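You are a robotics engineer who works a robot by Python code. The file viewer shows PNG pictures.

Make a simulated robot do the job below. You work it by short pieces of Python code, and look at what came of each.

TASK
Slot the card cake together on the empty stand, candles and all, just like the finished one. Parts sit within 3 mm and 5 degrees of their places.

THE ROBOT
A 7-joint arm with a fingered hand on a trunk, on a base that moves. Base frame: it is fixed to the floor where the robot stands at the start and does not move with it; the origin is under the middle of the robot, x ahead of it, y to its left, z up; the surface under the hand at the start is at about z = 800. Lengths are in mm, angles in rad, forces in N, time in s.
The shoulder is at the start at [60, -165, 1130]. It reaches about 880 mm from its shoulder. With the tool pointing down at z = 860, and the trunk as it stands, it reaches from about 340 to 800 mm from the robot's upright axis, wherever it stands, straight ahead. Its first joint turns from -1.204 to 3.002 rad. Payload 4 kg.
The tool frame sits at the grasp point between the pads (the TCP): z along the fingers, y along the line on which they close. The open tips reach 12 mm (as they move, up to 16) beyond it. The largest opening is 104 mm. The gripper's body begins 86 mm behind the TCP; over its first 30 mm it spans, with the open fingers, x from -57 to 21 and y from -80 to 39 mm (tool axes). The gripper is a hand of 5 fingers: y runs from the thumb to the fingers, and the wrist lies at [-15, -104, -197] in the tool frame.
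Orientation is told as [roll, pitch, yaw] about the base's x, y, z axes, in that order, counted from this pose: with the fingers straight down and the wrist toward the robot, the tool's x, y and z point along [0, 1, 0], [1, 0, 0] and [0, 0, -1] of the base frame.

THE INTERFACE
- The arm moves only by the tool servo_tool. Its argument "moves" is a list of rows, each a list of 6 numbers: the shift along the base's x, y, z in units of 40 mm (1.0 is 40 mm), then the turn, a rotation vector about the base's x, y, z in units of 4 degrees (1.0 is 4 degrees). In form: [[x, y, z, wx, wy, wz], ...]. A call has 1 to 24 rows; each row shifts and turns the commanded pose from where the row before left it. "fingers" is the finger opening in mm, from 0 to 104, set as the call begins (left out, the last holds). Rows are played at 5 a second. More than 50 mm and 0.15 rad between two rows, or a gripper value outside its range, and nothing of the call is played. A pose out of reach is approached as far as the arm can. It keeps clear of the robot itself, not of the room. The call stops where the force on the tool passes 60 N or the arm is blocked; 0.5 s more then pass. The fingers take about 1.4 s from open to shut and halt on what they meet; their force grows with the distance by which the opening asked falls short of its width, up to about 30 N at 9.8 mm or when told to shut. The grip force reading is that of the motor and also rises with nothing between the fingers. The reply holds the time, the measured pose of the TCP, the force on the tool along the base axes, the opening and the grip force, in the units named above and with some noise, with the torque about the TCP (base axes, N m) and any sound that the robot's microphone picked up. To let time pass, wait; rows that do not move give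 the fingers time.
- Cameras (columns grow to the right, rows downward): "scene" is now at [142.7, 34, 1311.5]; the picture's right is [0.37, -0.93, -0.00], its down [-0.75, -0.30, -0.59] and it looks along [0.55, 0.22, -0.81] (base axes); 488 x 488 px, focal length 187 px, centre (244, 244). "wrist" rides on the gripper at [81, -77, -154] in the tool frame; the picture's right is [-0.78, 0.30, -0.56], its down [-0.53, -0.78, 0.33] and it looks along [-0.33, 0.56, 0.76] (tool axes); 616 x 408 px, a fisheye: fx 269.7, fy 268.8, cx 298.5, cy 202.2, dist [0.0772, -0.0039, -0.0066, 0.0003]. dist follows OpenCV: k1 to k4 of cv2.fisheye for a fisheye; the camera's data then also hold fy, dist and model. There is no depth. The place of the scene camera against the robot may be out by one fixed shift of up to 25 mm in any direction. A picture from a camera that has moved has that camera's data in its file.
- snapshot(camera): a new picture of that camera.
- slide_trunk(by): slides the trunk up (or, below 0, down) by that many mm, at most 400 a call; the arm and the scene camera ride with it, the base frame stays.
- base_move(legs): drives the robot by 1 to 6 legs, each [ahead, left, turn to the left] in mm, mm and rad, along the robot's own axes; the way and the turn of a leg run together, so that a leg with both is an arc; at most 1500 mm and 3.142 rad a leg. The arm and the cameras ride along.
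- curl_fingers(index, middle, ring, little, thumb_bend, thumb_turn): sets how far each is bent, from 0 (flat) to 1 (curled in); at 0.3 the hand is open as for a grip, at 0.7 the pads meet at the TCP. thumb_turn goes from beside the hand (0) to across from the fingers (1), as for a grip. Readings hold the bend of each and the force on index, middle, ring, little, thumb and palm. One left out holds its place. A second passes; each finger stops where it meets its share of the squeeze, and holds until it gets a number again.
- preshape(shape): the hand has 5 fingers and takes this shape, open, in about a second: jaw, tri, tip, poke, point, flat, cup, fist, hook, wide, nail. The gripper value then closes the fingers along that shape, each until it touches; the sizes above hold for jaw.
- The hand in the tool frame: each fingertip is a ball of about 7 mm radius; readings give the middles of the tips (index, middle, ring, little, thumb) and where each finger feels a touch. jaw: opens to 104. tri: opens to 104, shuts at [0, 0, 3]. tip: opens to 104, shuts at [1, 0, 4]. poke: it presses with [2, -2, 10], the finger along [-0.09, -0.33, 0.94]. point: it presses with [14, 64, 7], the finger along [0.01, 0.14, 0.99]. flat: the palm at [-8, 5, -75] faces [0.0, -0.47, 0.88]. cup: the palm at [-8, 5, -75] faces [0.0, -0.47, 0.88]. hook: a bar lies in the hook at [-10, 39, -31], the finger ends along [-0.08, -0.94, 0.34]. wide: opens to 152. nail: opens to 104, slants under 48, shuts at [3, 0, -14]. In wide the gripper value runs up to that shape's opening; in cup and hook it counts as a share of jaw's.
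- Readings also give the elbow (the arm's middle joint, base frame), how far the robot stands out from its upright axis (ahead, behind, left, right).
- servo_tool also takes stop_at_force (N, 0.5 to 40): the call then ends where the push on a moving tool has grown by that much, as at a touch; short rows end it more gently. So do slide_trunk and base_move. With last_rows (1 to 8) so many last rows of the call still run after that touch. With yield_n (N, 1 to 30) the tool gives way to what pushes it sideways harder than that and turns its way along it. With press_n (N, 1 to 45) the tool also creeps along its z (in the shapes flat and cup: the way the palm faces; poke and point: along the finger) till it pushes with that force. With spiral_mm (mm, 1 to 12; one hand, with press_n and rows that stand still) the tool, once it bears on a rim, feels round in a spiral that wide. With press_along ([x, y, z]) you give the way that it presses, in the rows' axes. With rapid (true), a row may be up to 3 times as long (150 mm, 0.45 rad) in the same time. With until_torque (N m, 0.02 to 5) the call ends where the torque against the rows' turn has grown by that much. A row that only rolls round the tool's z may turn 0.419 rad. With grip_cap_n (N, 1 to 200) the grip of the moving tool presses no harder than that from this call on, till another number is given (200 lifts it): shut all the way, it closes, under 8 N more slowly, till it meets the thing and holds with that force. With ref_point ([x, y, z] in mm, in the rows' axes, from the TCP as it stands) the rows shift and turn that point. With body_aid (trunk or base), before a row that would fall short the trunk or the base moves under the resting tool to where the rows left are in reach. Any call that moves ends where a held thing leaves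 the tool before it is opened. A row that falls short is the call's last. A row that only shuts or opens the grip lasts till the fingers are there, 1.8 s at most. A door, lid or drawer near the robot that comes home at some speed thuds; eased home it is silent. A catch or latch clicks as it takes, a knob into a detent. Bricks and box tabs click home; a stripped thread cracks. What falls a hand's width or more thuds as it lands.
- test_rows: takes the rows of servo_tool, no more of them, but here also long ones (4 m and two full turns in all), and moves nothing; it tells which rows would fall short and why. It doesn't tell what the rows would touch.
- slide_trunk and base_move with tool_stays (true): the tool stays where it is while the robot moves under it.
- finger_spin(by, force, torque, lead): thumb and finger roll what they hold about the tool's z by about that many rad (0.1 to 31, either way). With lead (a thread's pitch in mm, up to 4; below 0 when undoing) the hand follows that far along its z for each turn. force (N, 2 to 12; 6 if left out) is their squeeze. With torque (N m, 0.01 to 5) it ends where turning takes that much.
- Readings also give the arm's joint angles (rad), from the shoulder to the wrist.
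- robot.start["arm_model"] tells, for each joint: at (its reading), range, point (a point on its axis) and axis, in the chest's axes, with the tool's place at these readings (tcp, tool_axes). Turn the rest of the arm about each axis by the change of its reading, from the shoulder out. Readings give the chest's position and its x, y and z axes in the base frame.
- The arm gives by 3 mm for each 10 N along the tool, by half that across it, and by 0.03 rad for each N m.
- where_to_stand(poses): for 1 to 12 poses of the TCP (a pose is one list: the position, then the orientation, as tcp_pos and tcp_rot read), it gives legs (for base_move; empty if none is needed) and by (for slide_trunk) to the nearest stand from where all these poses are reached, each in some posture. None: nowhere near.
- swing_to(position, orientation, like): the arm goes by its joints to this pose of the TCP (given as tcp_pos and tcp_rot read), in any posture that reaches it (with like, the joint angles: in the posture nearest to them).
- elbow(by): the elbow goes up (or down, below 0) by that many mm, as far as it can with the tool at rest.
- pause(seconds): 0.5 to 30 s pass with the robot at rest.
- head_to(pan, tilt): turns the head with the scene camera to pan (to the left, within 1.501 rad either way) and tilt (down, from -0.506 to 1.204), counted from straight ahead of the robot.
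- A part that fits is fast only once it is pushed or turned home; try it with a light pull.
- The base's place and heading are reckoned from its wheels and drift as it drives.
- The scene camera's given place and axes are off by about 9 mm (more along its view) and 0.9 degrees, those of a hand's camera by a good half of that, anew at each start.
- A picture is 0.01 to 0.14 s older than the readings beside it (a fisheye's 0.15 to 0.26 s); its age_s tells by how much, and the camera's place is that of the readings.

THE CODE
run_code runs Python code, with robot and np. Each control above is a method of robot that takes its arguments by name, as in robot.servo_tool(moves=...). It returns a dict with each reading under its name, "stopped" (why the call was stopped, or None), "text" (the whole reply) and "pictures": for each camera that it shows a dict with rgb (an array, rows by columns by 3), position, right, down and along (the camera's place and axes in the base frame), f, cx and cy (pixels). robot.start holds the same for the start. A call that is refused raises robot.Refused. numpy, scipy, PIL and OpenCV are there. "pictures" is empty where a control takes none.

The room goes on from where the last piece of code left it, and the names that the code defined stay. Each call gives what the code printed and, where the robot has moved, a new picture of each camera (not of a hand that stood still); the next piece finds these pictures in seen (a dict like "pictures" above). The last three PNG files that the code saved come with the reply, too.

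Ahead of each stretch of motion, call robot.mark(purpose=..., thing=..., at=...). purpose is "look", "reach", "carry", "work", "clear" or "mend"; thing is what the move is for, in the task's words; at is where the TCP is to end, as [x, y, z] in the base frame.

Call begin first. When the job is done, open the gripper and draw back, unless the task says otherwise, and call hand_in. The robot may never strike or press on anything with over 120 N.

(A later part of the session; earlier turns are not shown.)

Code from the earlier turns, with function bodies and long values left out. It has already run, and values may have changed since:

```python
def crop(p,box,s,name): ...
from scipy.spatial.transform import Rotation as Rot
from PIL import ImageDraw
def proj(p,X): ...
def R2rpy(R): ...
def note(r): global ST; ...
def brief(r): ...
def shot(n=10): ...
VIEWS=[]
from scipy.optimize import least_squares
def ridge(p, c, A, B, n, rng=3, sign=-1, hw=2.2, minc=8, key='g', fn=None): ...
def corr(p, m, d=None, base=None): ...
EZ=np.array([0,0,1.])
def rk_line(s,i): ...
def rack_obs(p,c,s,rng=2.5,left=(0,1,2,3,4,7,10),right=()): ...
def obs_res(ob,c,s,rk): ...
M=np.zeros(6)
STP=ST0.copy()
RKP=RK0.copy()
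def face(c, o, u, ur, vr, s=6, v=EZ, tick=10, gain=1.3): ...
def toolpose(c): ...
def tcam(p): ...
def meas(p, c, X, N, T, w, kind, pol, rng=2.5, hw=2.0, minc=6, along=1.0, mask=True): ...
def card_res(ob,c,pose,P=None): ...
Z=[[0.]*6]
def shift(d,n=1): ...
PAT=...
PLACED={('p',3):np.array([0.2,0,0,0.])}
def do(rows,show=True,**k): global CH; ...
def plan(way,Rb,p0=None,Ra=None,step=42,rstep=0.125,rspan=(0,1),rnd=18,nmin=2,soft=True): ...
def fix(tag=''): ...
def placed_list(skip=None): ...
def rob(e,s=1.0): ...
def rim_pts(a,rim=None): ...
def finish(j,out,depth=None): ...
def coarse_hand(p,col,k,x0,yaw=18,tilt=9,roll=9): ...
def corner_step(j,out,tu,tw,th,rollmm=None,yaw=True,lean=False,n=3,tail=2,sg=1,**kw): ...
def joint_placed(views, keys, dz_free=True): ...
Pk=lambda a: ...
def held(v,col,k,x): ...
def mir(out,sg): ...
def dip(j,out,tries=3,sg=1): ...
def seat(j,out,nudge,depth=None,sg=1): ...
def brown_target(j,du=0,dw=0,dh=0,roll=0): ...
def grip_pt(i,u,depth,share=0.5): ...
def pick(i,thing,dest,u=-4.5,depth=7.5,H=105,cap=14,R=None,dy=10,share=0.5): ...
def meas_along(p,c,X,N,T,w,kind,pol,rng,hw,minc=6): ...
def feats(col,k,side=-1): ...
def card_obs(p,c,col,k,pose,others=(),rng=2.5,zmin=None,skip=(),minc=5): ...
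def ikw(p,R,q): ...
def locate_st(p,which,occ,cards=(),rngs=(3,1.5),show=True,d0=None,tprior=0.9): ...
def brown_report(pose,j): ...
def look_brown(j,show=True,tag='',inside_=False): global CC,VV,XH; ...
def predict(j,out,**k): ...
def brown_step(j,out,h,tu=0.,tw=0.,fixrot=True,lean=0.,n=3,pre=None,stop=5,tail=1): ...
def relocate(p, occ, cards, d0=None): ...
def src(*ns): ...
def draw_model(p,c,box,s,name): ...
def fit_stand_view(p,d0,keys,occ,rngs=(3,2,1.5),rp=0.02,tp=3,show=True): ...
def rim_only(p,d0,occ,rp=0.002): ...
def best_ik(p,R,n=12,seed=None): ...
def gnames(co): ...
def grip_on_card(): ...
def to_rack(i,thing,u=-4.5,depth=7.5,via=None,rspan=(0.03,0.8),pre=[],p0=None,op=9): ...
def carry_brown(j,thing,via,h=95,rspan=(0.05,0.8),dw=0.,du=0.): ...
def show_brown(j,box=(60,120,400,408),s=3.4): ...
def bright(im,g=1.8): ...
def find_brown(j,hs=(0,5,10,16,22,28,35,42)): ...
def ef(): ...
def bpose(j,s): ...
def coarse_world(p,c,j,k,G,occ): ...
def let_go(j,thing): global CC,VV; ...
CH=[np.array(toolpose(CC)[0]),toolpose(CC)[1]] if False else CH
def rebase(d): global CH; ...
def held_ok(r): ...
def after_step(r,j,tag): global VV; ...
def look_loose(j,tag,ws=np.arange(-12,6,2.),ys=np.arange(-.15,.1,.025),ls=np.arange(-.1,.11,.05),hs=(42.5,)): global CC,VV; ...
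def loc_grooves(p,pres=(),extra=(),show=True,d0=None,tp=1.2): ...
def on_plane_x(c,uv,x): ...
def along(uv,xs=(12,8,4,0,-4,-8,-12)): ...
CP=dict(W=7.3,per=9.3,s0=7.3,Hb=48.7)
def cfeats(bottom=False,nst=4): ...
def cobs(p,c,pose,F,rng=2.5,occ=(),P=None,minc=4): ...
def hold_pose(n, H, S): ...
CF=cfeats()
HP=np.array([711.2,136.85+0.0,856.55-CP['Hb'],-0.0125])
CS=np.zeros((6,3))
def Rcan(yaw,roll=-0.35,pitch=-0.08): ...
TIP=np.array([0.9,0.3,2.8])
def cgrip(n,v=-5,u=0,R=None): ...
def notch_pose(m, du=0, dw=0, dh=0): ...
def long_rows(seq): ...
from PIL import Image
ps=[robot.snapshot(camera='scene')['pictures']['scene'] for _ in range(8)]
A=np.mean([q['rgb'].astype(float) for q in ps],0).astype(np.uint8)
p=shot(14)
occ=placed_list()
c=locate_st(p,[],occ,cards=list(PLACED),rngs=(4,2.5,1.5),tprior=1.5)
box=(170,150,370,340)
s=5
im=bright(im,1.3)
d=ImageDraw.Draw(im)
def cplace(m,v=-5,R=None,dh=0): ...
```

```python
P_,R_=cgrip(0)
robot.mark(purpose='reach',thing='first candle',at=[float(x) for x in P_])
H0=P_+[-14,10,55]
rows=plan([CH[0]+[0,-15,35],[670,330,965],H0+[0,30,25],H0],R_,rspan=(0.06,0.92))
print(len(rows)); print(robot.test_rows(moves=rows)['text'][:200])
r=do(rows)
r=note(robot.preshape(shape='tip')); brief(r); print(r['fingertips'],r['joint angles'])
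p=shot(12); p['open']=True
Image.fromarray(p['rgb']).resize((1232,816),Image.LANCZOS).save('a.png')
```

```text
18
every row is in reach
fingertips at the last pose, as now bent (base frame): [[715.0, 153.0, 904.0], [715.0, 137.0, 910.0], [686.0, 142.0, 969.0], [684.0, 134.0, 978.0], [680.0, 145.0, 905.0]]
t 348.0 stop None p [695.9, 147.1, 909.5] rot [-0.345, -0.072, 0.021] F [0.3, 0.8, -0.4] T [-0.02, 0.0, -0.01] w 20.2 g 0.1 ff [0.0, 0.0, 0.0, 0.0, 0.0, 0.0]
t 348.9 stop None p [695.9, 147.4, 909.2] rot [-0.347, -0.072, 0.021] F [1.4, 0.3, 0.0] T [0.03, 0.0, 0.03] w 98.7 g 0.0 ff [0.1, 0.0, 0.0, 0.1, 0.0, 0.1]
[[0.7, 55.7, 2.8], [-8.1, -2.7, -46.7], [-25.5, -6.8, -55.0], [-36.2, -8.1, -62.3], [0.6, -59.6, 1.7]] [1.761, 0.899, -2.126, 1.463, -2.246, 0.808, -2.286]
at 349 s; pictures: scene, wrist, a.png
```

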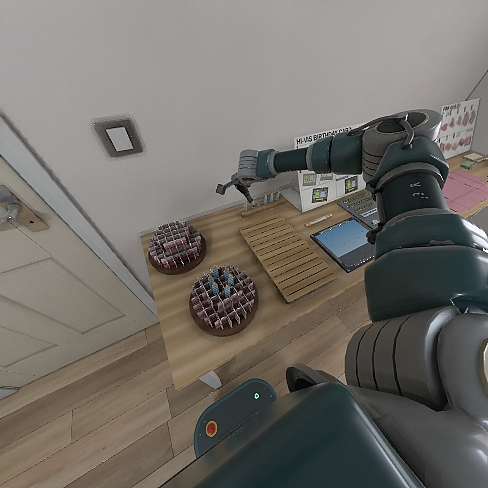

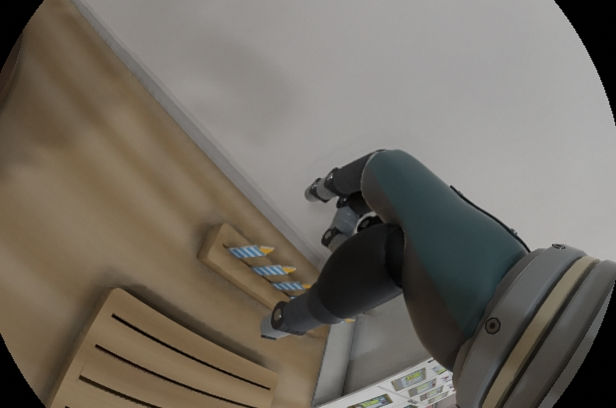

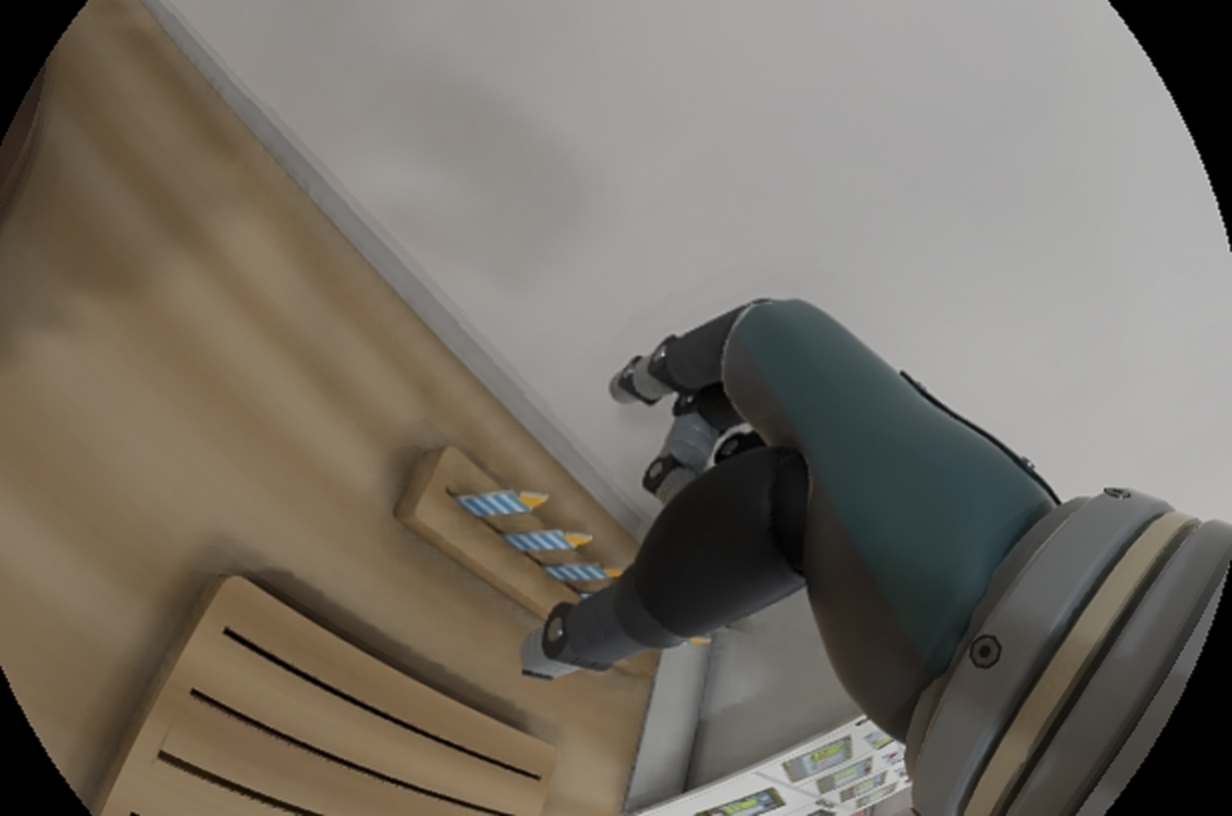

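```python
CC=loc_grooves(p); fix('c0 hover')
def cdraw(p,c,poses,box,s,name,obs=(),g=1.4):
    im=bright(crop(p,box,s,name),g); d=ImageDraw.Draw(im); box=np.array(box); W=CP['W']; Hb=CP['Hb']
    for t,R in poses:
        O=[(W,-Hb),(W,0),(0,0),(0,14),(0,0),(-W,0),(-W,-Hb),(W,-Hb)]
        for a,e in zip(O[:-1],O[1:]):
            Q=np.linspace([a[0],-1,a[1]],[e[0],-1,e[1]],6); d.line([tuple(u) for u in (proj(c,t+Q@R.T)-box[:2]+0.5)*s],fill=(255,0,255))
    for ob in obs:
        for f,ok,uv,nr in ob:
            for u in (uv-box[:2]+0.5)*s: d.ellipse([u[0]-1.2,u[1]-1.2,u[0]+1.2,u[1]+1.2],fill=(0,255,0))
    im.save(name); return im
poses=[hold_pose(n,HP,CS[n]) for n in range(3)]
obs=[cobs(p,CC,ps,CF) for ps in poses]
for o,ps in zip(obs,poses): e=card_res(o,CC,ps,CP); print(len(e),np.median(np.abs(e)),[(f['n'],round(float(card_res([x],CC,ps,CP).mean()),2)) for x in o for f in [x[0]]])
cdraw(p,CC,poses,(190,215,320,310),8,'a.png',obs)
crop(p,(190,215,320,310),8,'b.png')
```

```text
161 25 mad 0.06 [0.91 0.47 0.51] [-0.51 -1.06  1.52]
c0 hover tool [696.27 146.79 909.64] actual-chain [-0.41 -0.17  0.18] [5.62 2.21 7.72]
62 0.18293940363510436 [('w0', -0.01), ('b0', 0.02), ('w1', 0.02), ('b1', 0.04), ('w2', 0.08), ('b2', 0.2), ('w3', 0.21), ('side1', 0.57), ('side-1', -0.83)]
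63 0.13838865938522932 [('w0', -0.1), ('b0', -0.07), ('w1', -0.05), ('b1', -0.06), ('w2', -0.01), ('b2', 0.08), ('w3', 0.03), ('side1', 0.3), ('side-1', -0.77)]
63 0.18129821738899746 [('w0', -0.21), ('b0', -0.14), ('w1', -0.16), ('b1', -0.09), ('w2', 0.02), ('b2', -0.08), ('w3', 0.07), ('side1', 0.35), ('side-1', -0.67)]
at 349 s; pictures: a.png, b.png
```

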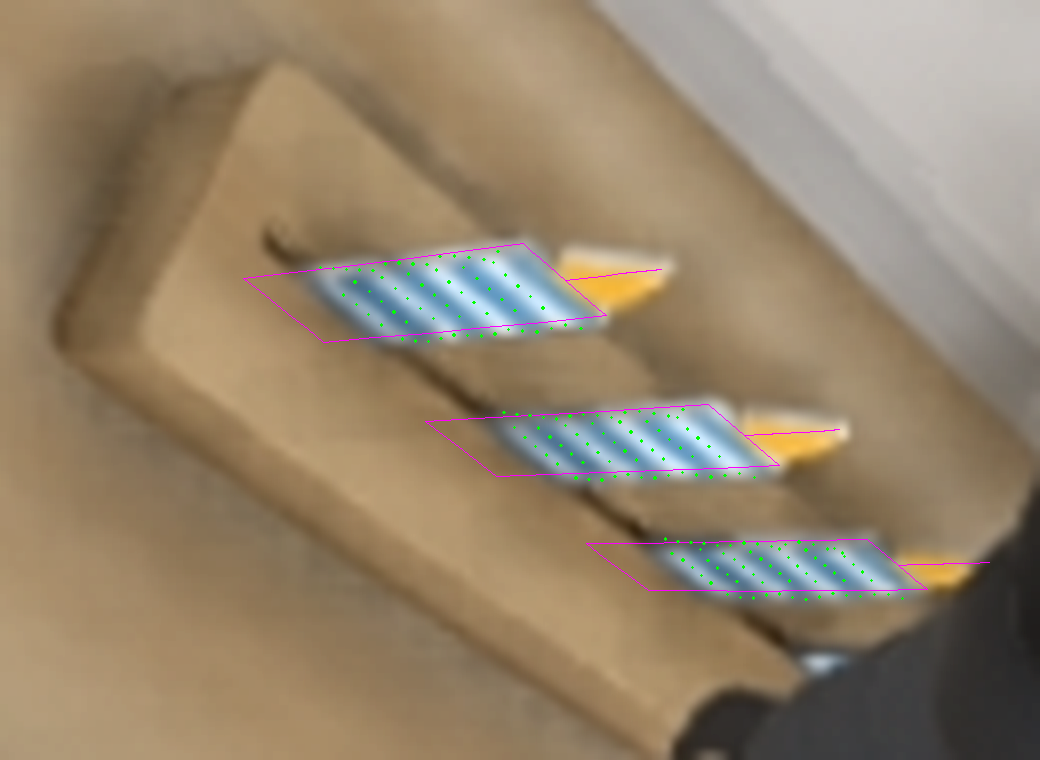

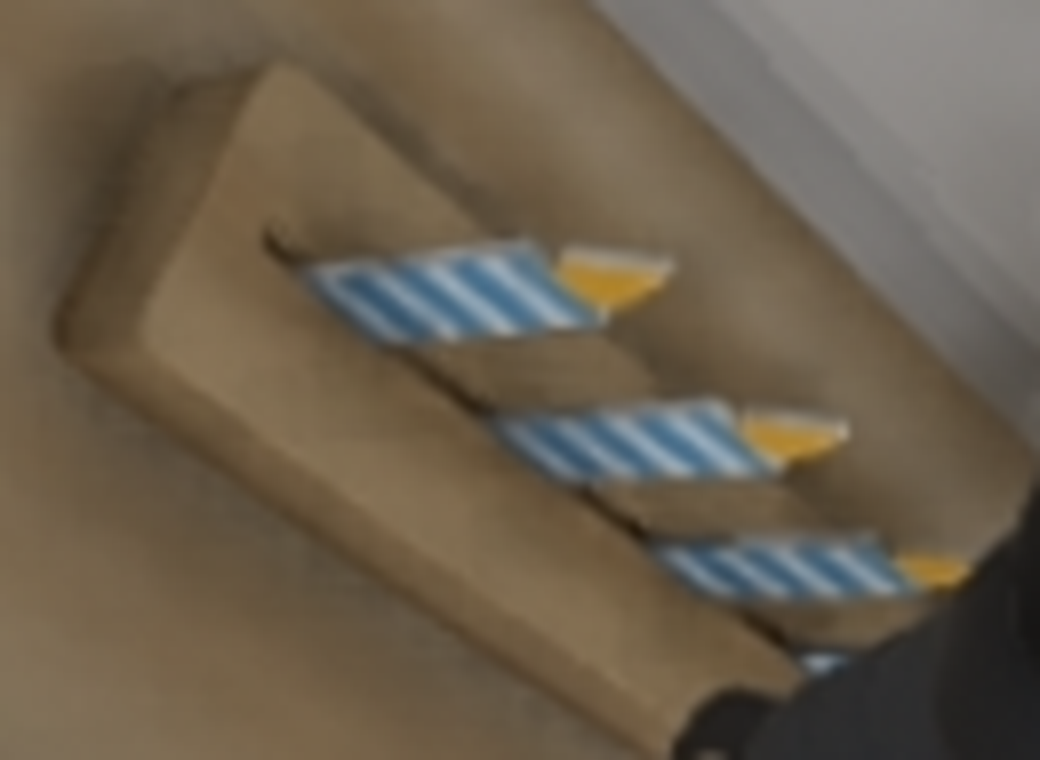

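```python
CS[:,0]-=0.6
P_,R_=cgrip(0)
T_=P_-np.array([-0.2,0,0.1])
rows=plan([T_+[0,0,30],T_],R_,step=13,rnd=7)
print(len(rows))
r=do(rows,fingers=10); print(r['fingertips'])
p=shot(12); CC=loc_grooves(p); fix('c0 grip'); print('want',P_)
poses=[hold_pose(n,HP,CS[n]) for n in range(2)]
cdraw(p,CC,poses,(220,190,350,290),8,'a.png')
crop(p,(220,190,350,290),8,'b.png')
```

```text
6
t 350.6 stop None p [714.1, 137.4, 853.8] rot [-0.345, -0.072, 0.021] F [0.4, -0.5, -0.5] T [0.01, -0.03, -0.01] w 16.8 g 0.1 ff [0.0, 0.1, 0.1, 0.0, 0.0, 0.0]
[[-0.1, 13.0, 3.9], [-9.3, -4.0, -47.5], [-25.5, -6.8, -55.0], [-36.2, -8.1, -62.3], [-0.5, -16.9, 2.9]]
162 8 mad 0.07 [0.21 0.21 3.81] [-0.47 -0.8   0.31]
c0 grip tool [712.5  136.   854.11] actual-chain [ 1.63 -0.36 -0.25] [5.69 2.27 9.57]
want [710.67 136.36 854.46]
at 351 s; pictures: scene, wrist, a.png, b.png
```

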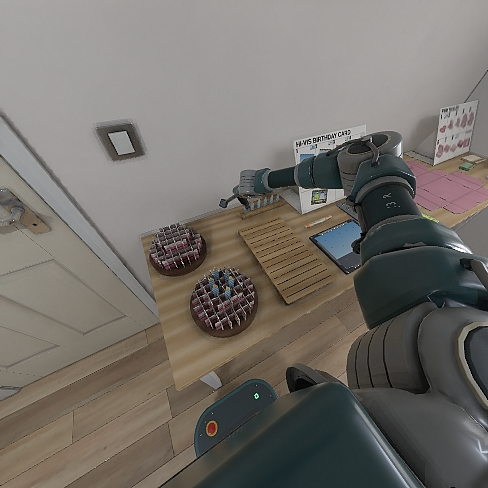

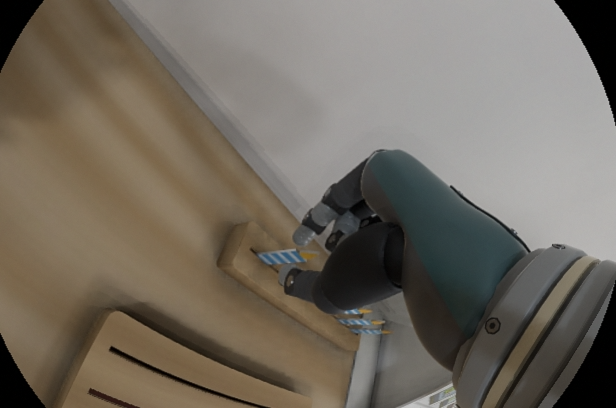

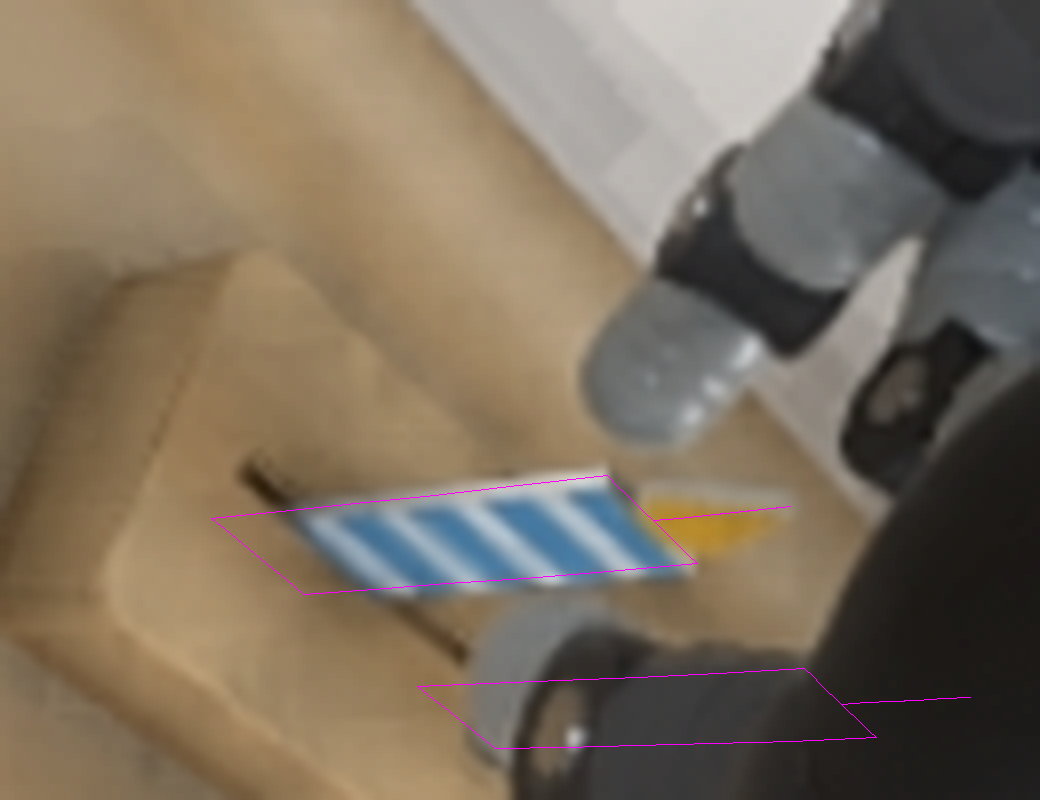

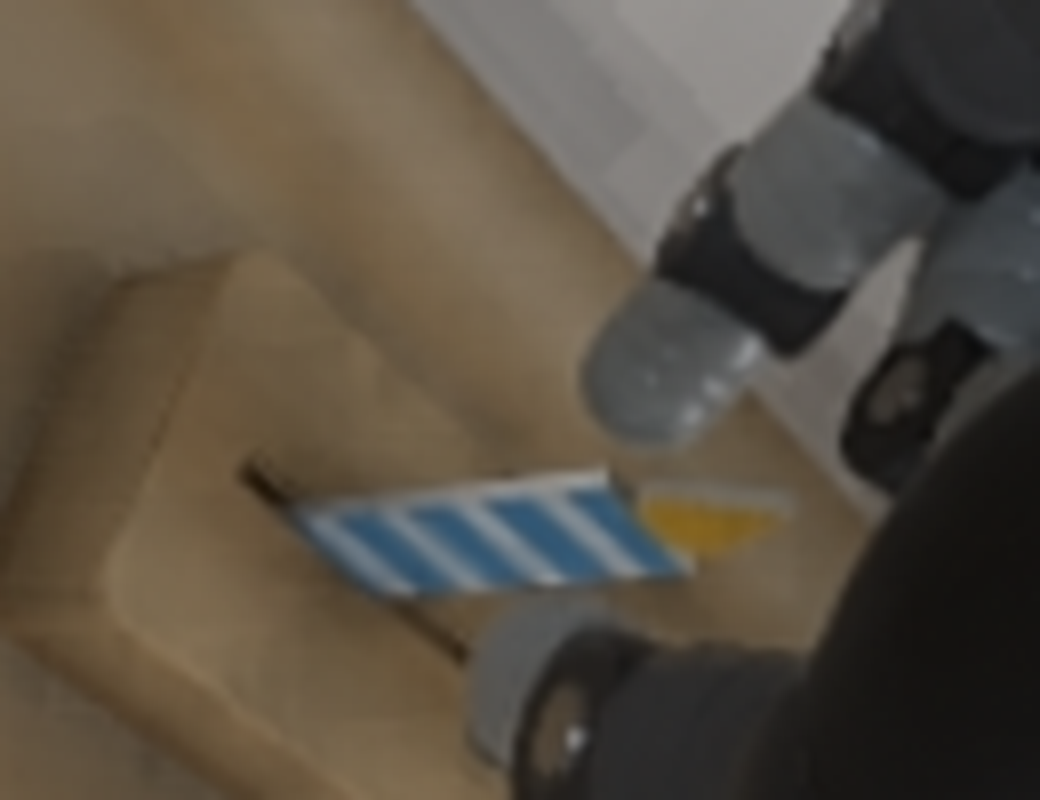

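```python
def groove_obs(p,c,rng):
    free=list(range(14)); cand=rack_obs(p,c,RKP,min(rng,3),left=free,right=free)
    for i in free:
        A_,B_=rk_line(RKP,i); cand+=[('r',i,0.1+0.8*t,x,y,nx,ny,1.) for t,x,y,nx,ny in ridge(p,c,A_*.9+B_*.1,A_*.1+B_*.9,8,rng=min(rng,3))]
    return cand
def joint_c(views,cands,rngs=(3,2,1.5),fitW=True):
    # views: list of pictures; cands: list per view of the candles to use
    global HP,CS
    nv=len(views); x=np.r_[np.zeros(6*nv),np.zeros(3),np.zeros(6),np.zeros(6),0.]
    def unpack(x):
        H=HP.copy(); H[:3]+=x[6*nv:6*nv+3]; S=CS.copy(); S[:,0]+=x[6*nv+3:6*nv+9]; S[:,1]+=x[6*nv+9:6*nv+15]; P=dict(CP); P['W']=CP['W']+x[-1]; return H,S,P
    for rng in rngs:
        H,S,P=unpack(x); O=[]
        for k,p in enumerate(views):
            c=corr(p,M,x[6*k:6*k+6]); O.append((groove_obs(p,c,rng),[(n,cobs(p,c,hold_pose(n,H,S[n]),CF,rng,P=P)) for n in cands[k]]))
        def F(x):
            H,S,P=unpack(x); out=[x[6*nv:6*nv+3]/1.0,x[6*nv+3:6*nv+9]/0.4,x[6*nv+9:6*nv+15]/0.008,[x[-1]/0.3]]
            for k,p in enumerate(views):
                d=x[6*k:6*k+6]; c=corr(p,M,d); out+=[d/([0.002]*3+[1.0]*3),rob(obs_res(O[k][0],c,STP,RKP)/0.15,1.5)]+[rob(card_res(o,c,hold_pose(n,H,S[n]),P)/0.2)*0.5 for n,o in O[k][1]]
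            return np.concatenate(out)
        so=least_squares(F,x,x_scale=np.r_[([.001]*3+[1]*3)*nv,[1]*9,[.01]*6,1]); x=so.x
    H,S,P=unpack(x); cs=[corr(p,M,x[6*k:6*k+6]) for k,p in enumerate(views)]
    for k,p in enumerate(views):
        print(p['id'],'d',x[6*k:6*k+3]*1000,x[6*k+3:6*k+6],'grooves',len(O[k][0]),[(n,len(e),round(float(np.median(np.abs(e))),2)) for n,o in O[k][1] for e in [card_res(o,cs[k],hold_pose(n,H,S[n]),P)] if len(e)])
    print('dH',x[6*nv:6*nv+3],'du',x[6*nv+3:6*nv+9],'lean',x[6*nv+9:6*nv+15]*1000,'W',P['W'])
    return cs,H,S,P,O
VIEWS[162]['open']=True
cs,H,S,P,O=joint_c([VIEWS[161],VIEWS[162]],[[0,1,2],[0]])
p_,R_t=toolpose(cs[1]); t,Rc_=hold_pose(0,H,S[0]); print('tips mid in candle frame',Rc_.T@(p_+R_t@TIP-t))
cdraw(VIEWS[162],cs[1],[hold_pose(n,H,S[n]) for n in (0,3,4,5)],(220,200,400,345),6,'a.png',[o for n,o in O[1][1]])
```

```text
161 d [1.17 0.64 0.54] [-0.51 -1.16  1.27] grooves 25 [(0, 63, 0.09), (1, 63, 0.09), (2, 62, 0.09)]
162 d [0.28 0.16 3.87] [-0.43 -0.68  0.67] grooves 8 [(0, 61, 0.12)]
dH [-0.47  0.05  0.45] du [-0.04  0.03  0.02  0.    0.    0.  ] lean [ 0.37  2.26  4.64 -0.    0.   -0.  ] W 7.569848607568267
tips mid in candle frame [-0.2   2.31 -5.44]
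at 351 s; pictures: a.png
```

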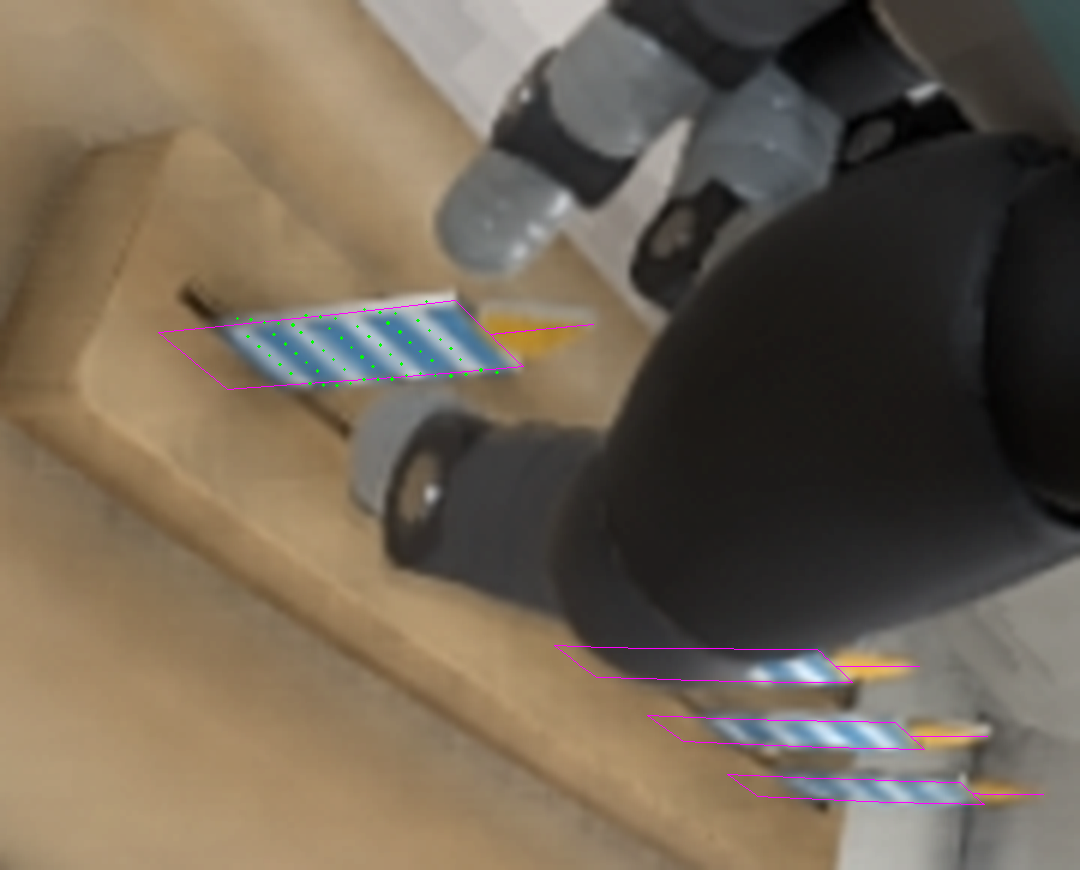

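```python
HP=H.copy(); CS=S.copy(); CP['W']=7.55; CC=cs[1]
r=do(shift([-2.1,0.2,0.3],2),fingers=7); print(r['fingertips'])
p=shot(10)
cs,H,S,P,O=joint_c([VIEWS[161],p],[[0,1,2],[0,4,5]]); CC=cs[1]; fix('c0')
p_,R_t=toolpose(CC); t,Rc_=hold_pose(0,H,S[0]); print('tips mid in candle frame',Rc_.T@(p_+R_t@TIP-t))
cdraw(p,CC,[hold_pose(n,H,S[n]) for n in (0,3,4,5)],(220,200,400,345),6,'a.png',[o for n,o in O[1][1]])
```

```text
t 351.6 stop None p [710.3, 136.4, 852.7] rot [-0.347, -0.072, 0.021] F [-0.2, 0.4, -0.2] T [-0.01, 0.0, -0.01] w 7.7 g 0.0 ff [0.1, 0.0, 0.1, 0.1, 0.0, 0.0]
[[1.6, 8.0, 2.5], [-9.1, -4.0, -47.6], [-25.0, -7.1, -55.6], [-36.2, -8.1, -62.3], [-0.5, -9.1, 2.6]]
161 d [0.45 0.21 0.56] [-0.55 -1.14  1.29] grooves 25 [(0, 63, 0.08), (1, 63, 0.08), (2, 62, 0.08)]
163 d [3.84 1.   2.09] [-0.03 -0.17  0.51] grooves 9 [(0, 31, 0.18), (4, 63, 0.16), (5, 63, 0.19)]
dH [-0.23  0.32  0.57] du [ 0.01  0.07  0.06 -0.   -0.04 -0.06] lean [-3.67 -1.53 -0.66  0.    3.25  1.53] W 7.615235628967645
c0 tool [709.81 135.64 854.49] actual-chain [ 1.04 -0.92 -0.17] [6.96 2.13 7.57]
tips mid in candle frame [-1.05 -0.01 -5.99]
at 352 s; pictures: scene, wrist, a.png
```

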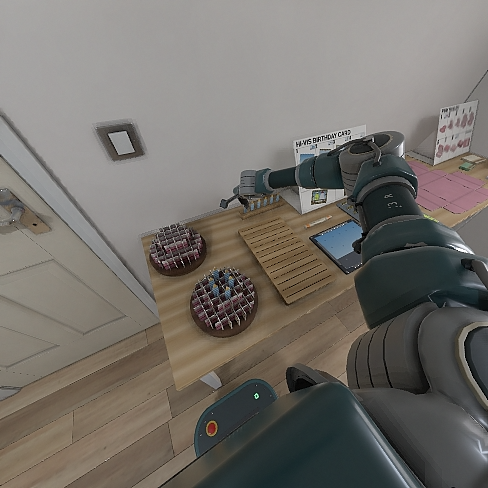

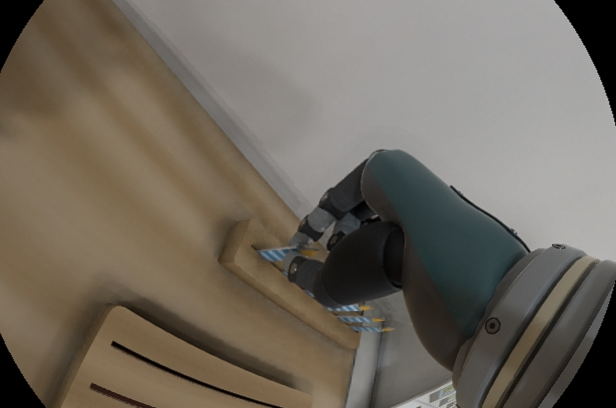

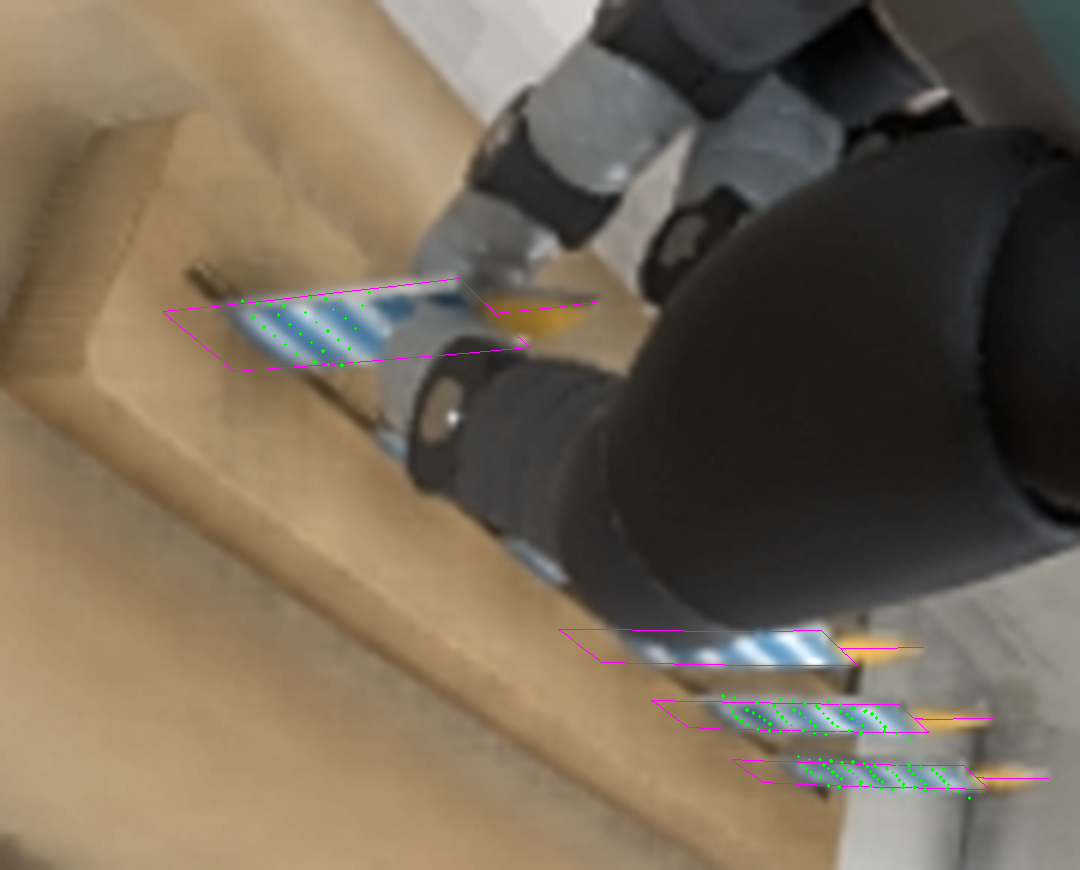

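```python
p=shot(12)
cs,H,S,P,O=joint_c([VIEWS[161],p],[[0,1,2],[0,4,5]]); CC=cs[1]; fix('c0')
p_,R_t=toolpose(CC); t,Rc_=hold_pose(0,H,S[0]); print('tips mid in candle frame',Rc_.T@(p_+R_t@TIP-t))
cdraw(p,CC,[hold_pose(n,H,S[n]) for n in (0,3,4,5)],(220,200,400,345),6,'a.png',[o for n,o in O[1][1]])
r=robot.snapshot(camera='wrist'); print(r['text'])
```

```text
161 d [0.46 0.27 0.57] [-0.55 -1.14  1.29] grooves 25 [(0, 63, 0.07), (1, 63, 0.07), (2, 62, 0.08)]
164 d [3.82 0.92 2.02] [-0.05 -0.16  0.52] grooves 9 [(0, 29, 0.17), (4, 63, 0.17), (5, 62, 0.19)]
dH [-0.23  0.33  0.56] du [ 0.02  0.07  0.06  0.   -0.03 -0.06] lean [-3.54 -1.43 -0.55  0.    3.15  1.48] W 7.6382867118140645
c0 tool [709.78 135.65 854.5 ] actual-chain [ 1.01 -0.9  -0.16] [6.94 2.06 7.5 ]
tips mid in candle frame [-1.05 -0.04 -5.97]
taken
at 352 s; pictures: a.png
```

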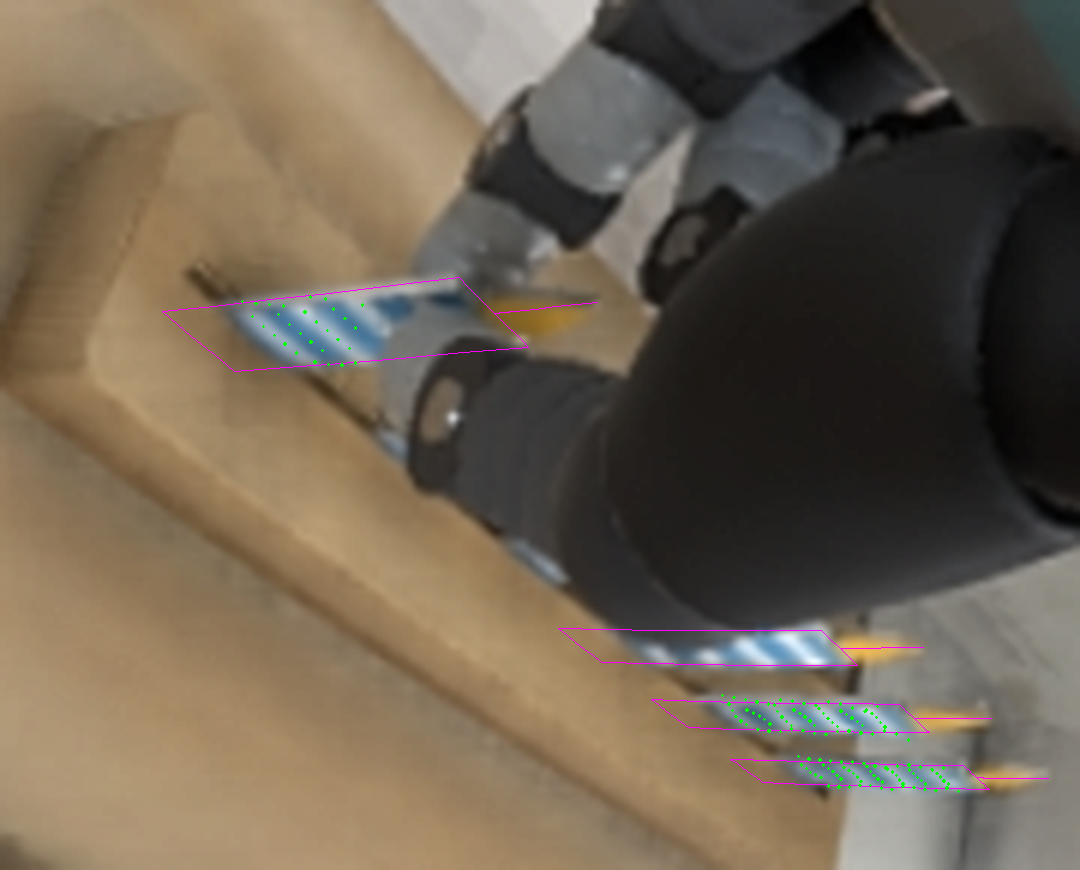

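```python
HP=H.copy(); CS=S.copy(); CS[:,1]=0
r=do(shift([0.3,0.6,0],1)+Z*4,fingers=0,grip_cap_n=7); print(r['fingertips'])
p=shot(10)
cs,H,S,P,O=joint_c([VIEWS[161],p],[[0,1,2],[0,4,5]]); CC=cs[1]; fix('c0')
p_,R_t=toolpose(CC); t,Rc_=hold_pose(0,H,S[0]); print('tips mid in candle frame',Rc_.T@(p_+R_t@TIP-t))
cdraw(p,CC,[hold_pose(n,H,S[n]) for n in (0,3,4,5)],(220,200,400,345),6,'a.png',[o for n,o in O[1][1]])
print(r['text'])
```

```text
t 353.3 stop None p [709.6, 136.9, 854.2] rot [-0.347, -0.072, 0.021] F [-0.1, -0.1, -0.3] T [-0.02, -0.03, -0.03] w 0.0 g 6.6 ff [5.2, 0.0, 0.0, 0.1, 5.3, 0.1]
   mean force [-0.1, 0.06, -0.11]
[[2.1, 6.2, 3.7], [-8.6, -3.2, -58.3], [-25.0, -5.8, -64.7], [-35.9, -6.1, -70.0], [-0.2, -5.8, 3.0]]
161 d [1.06 0.89 0.73] [-0.49 -1.14  1.18] grooves 25 [(0, 63, 0.08), (1, 63, 0.09), (2, 62, 0.08)]
165 d [0.5  0.33 1.48] [0.11 0.08 0.97] grooves 9 [(0, 32, 0.23), (4, 63, 0.13), (5, 62, 0.21)]
dH [ 0.02  0.12 -0.16] du [-0.01 -0.02  0.02 -0.    0.04 -0.01] lean [-2.03  0.76  3.49  0.   -2.38 -0.99] W 7.621500770477625
c0 tool [709.61 136.29 853.91] actual-chain [ 0.54 -0.87 -0.75] [5.3  3.98 8.12]
tips mid in candle frame [-0.53 -0.3  -6.39]
clock: 353.3
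tcp_pos: [709.6, 136.9, 854.2]
tcp_rot: [-0.347, -0.072, 0.021]
contact_force: [-0.1, -0.1, -0.3]
mean force: [-0.1, 0.06, -0.11]
ft_torque: [-0.02, -0.03, -0.03]
width: 0.0
grip_force: 6.6
shape: tip
bend: [0.7, 1.0, 1.0, 1.0, 0.7, 1.0]
finger forces: [5.2, 0.0, 0.0, 0.1, 5.3, 0.1]
fingertips: [[2.1, 6.2, 3.7], [-8.6, -3.2, -58.3], [-25.0, -5.8, -64.7], [-35.9, -6.1, -70.0], [-0.2, -5.8, 3.0]]
touch: [[2.1, 1.1, 3.4], -, -, -, [1.8, -0.7, 3.4]]
joint angles: [1.607, 0.836, -2.114, 1.311, -2.323, 0.693, -2.227]
elbow: [322.7, 95.7, 1184.4]
joints allow a turn about the tool's z of: [1.92, -0.349]
trunk travel left (down, up): [-681.0, 229.0]
robot x, y, heading: [17.4, 500.9, -0.007]
stands out: [726.0, 240.0, 240.0, 485.0]
chest position: [26.4, 497.1, 1187.2]
chest axes: [[1.0, -0.0059, -0.0029], [0.0059, 1.0, 0.0033], [0.0029, -0.0033, 1.0]]
head pan, tilt: [-0.497, 0.85]
at 353 s; pictures: scene, wrist, a.png
```

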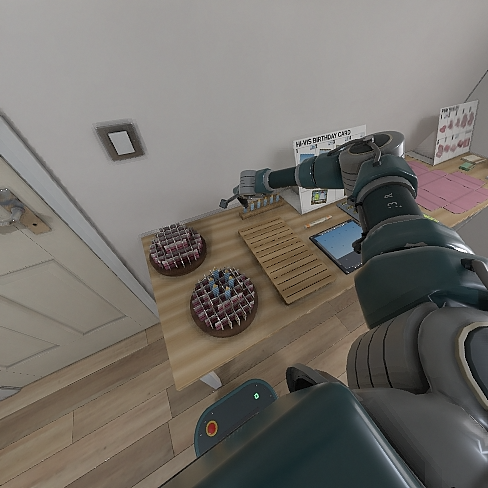

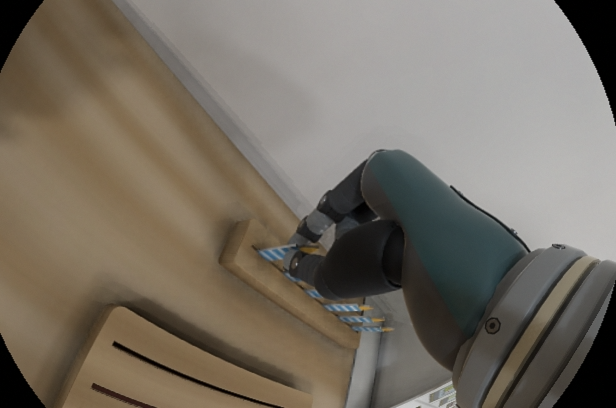

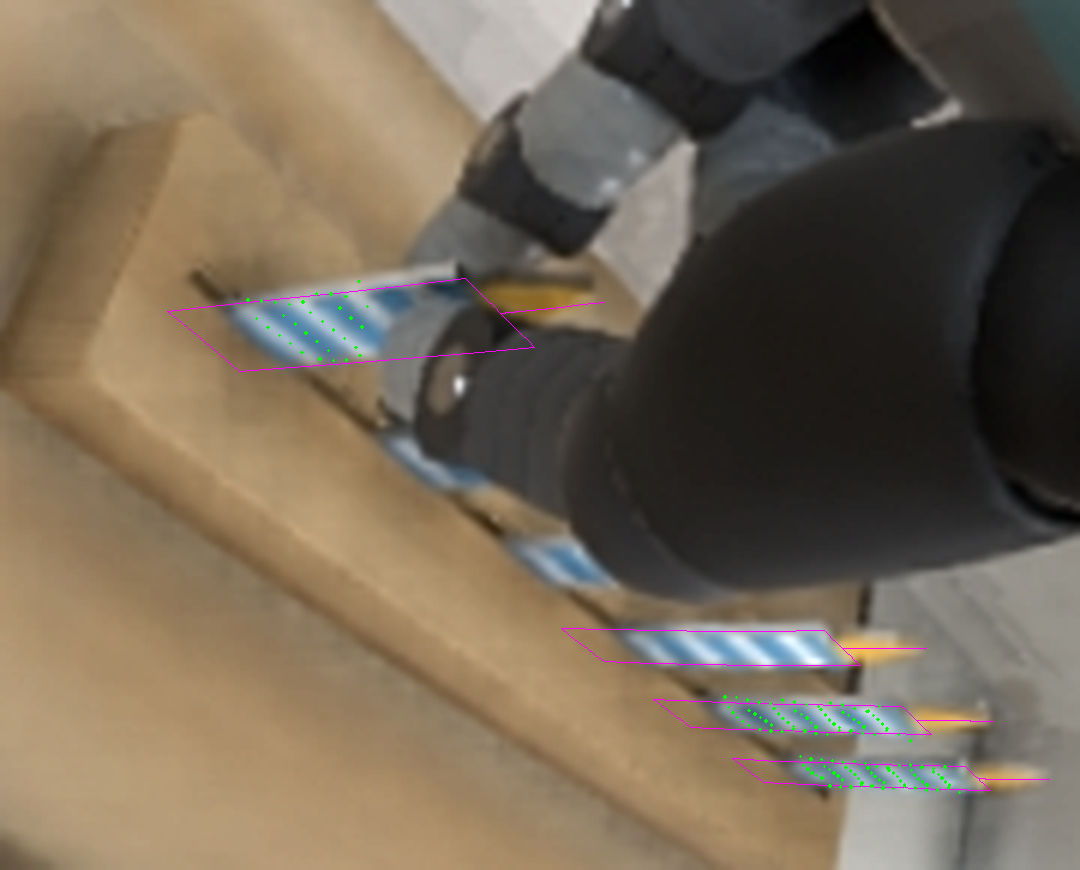

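```python
Q_,Rq=cplace(0)
robot.mark(purpose='carry',thing='first candle',at=[float(x) for x in Q_])
r=do(shift([0,0,4],1)+shift([0,0,30],4)+Z,stop_at_force=3); print(r['fingertips'],r['touch'] if 'touch' in r else '')
p=shot(14)
crop(p,(230,205,340,295),10,'b.png'); bright(Image.open('b.png'),1.4).save('b.png')
```

```text
t 355.4 stop None p [711.8, 135.9, 889.1] rot [-0.347, -0.072, 0.021] F [0.4, -0.3, -0.2] T [0.01, 0.02, -0.01] w 0.0 g 7.5 ff [5.4, 0.0, 0.0, 0.0, 5.4, 0.0]
[[2.1, 6.2, 3.7], [-8.7, -2.3, -59.4], [-23.9, -4.1, -66.5], [-35.9, -6.1, -70.0], [1.5, -5.7, 3.5]] [[2.3, 1.1, 3.4], None, None, None, [1.4, -2.0, 2.8]]
at 355 s; pictures: scene, wrist, b.png
```

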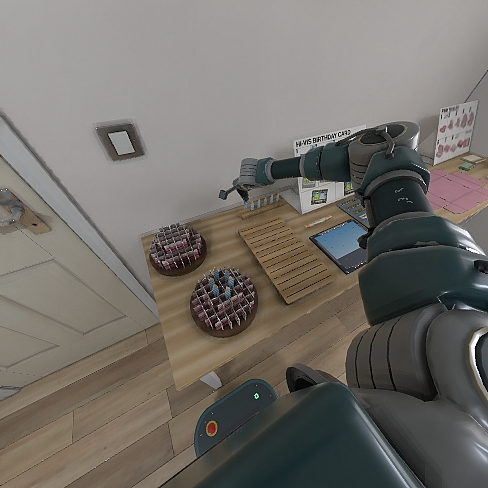

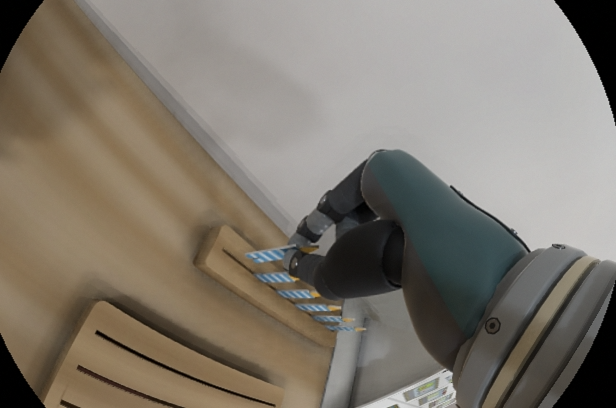

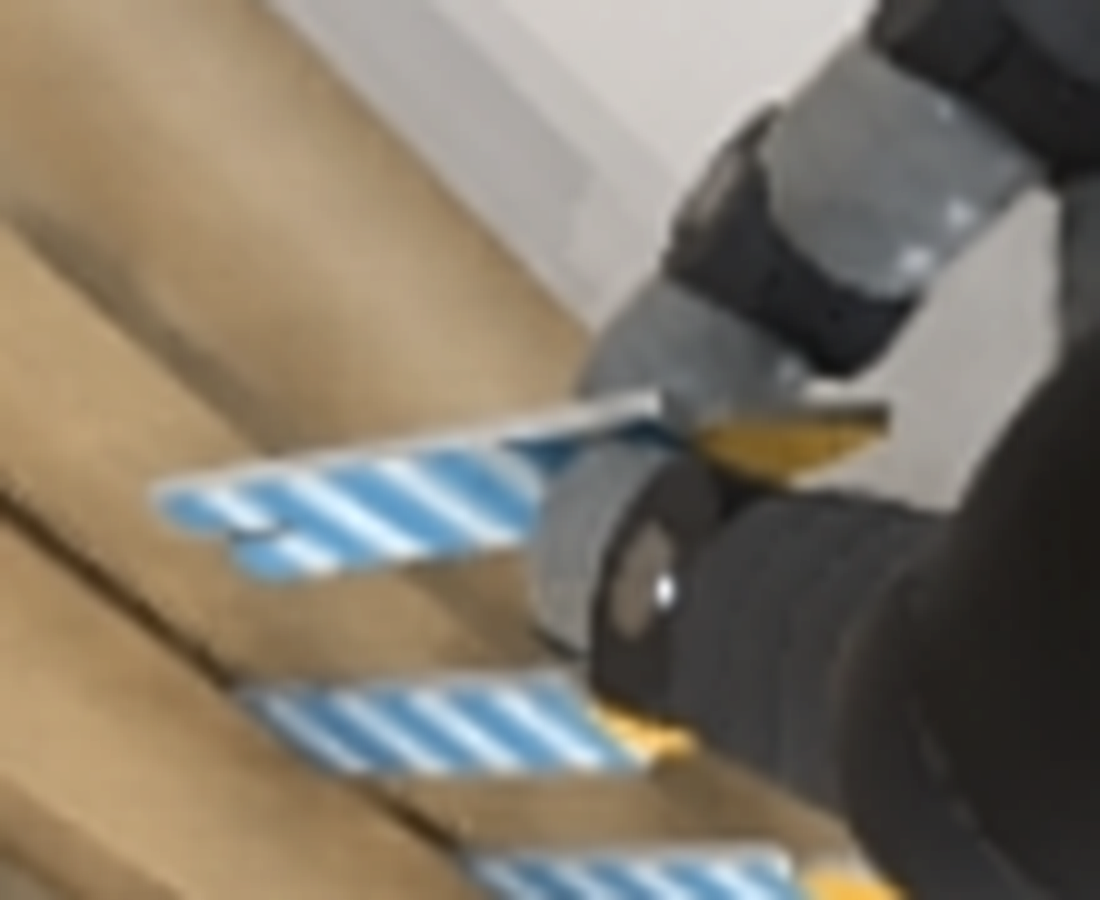

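```python
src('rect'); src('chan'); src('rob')
p166=p
p_,R_t=toolpose(CC); t,Rc_=hold_pose(0,HP,CS[0])
th=R_t.T@(t-p_); Rh=R_t.T@Rc_; print(th,Rh)
TC=tcam(p)
def hfeats():
    F=[]
    def add(n,fn,N,T,w,kind,pol,hw=2.,wt=1.): F.append(dict(n=n,fn=fn,N=np.array(N,float),T=np.array(T,float),w=w,kind=kind,pol=pol,hw=hw,wt=wt))
    u=np.array([-5,-3.3,-1.6,0,1.6,3.3,5]); u3=np.array([-5.5,-4.5,-3.5,3.5,4.5,5.5])
    for k in (1,2,3):
        uu=u3 if k==3 else u
        add('w%d'%k,lambda P,k=k,uu=uu:np.stack([uu,uu*0-1,uu*0-P['s0']-k*P['per']],1),(0,0,1),(1,0,0),(1,0,0),'ridge',1,4.6)
        if k<3: add('b%d'%k,lambda P,k=k:np.stack([u,u*0-1,u*0-P['s0']-(k+.5)*P['per']],1),(0,0,1),(1,0,0),(1,0,0),'ridge',-1,4.6)
    v=-np.arange(2,40,1.5)
    add('side1',lambda P:np.stack([v*0+P['W'],v*0-1,v],1),(1,0,0),(0,0,1),(-1,0,1),'edge',-1,wt=0.5)
    add('sideW',lambda P:np.stack([v*0+P['W'],v*0,v],1),(1,0,0),(0,0,1),(1,1,1),'ridge',1,hw=2.)
    v2=-np.arange(17,40,1.5)
    add('side-1',lambda P:np.stack([v2*0-P['W'],v2*0-1,v2],1),(-1,0,0),(0,0,1),(-1,0,1),'edge',-1)
    return F
HF=hfeats()
def hobs(p,c,pose,F,rng,P=None,minc=4):
    t,R=pose; ob=[]; P=CP if P is None else P
    for f in F:
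        Q=f['fn'](P); X=t+Q@R.T; n=len(Q)
        uv,nr,ok,off,pk=meas(p,c,X,np.tile(R@f['N'],(n,1)),np.tile(R@f['T'],(n,1)),f['w'],f['kind'],f['pol'],rng=min(rng,2.2) if f['n'][0] in 'wb' and f['kind']=='ridge' else rng,hw=f['hw'],minc=minc,along=0.6,mask=False)
        thumb=(uv[:,0]>283.0)&(uv[:,1]>249.0)|((uv[:,0]>279)&(uv[:,1]>247.5)&(uv[:,1]<254)&(f['n']!='sideW')) 
        ok&=~thumb
        if ok.any(): ob.append((f,ok,uv[ok],nr[ok]))
    return ob
PIN=np.array([1.8,0.25,3.4])
def cpose(x):
    # x: u,v of the pinch on the candle, w offset, rotvec (candle axes) from the nominal grip
    R=RH0@Rot.from_rotvec(x[3:6]).as_matrix(); return PIN-R@[x[0],x[2],x[1]],R
RH0=Rcan(0).T@np.array([[0,1,0],[1,0,0],[0,0,1.]])
print(np.linalg.det(RH0),np.linalg.det(Rh))
im=face(TC,th-Rh[:,1],Rh[:,0],(-16,16),(-58,20),s=10,v=Rh[:,2]); im.save('a.png')
```

```text
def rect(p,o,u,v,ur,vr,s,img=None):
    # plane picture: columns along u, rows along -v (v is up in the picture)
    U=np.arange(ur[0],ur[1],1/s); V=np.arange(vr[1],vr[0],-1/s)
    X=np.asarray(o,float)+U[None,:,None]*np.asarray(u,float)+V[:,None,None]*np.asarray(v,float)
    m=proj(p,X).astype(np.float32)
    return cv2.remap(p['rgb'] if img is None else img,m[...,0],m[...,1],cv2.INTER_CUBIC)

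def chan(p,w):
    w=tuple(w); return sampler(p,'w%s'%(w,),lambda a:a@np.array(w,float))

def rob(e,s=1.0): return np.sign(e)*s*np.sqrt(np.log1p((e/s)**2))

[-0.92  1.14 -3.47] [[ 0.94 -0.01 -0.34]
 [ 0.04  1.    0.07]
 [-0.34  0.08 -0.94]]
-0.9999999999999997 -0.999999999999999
at 355 s; pictures: a.png
```

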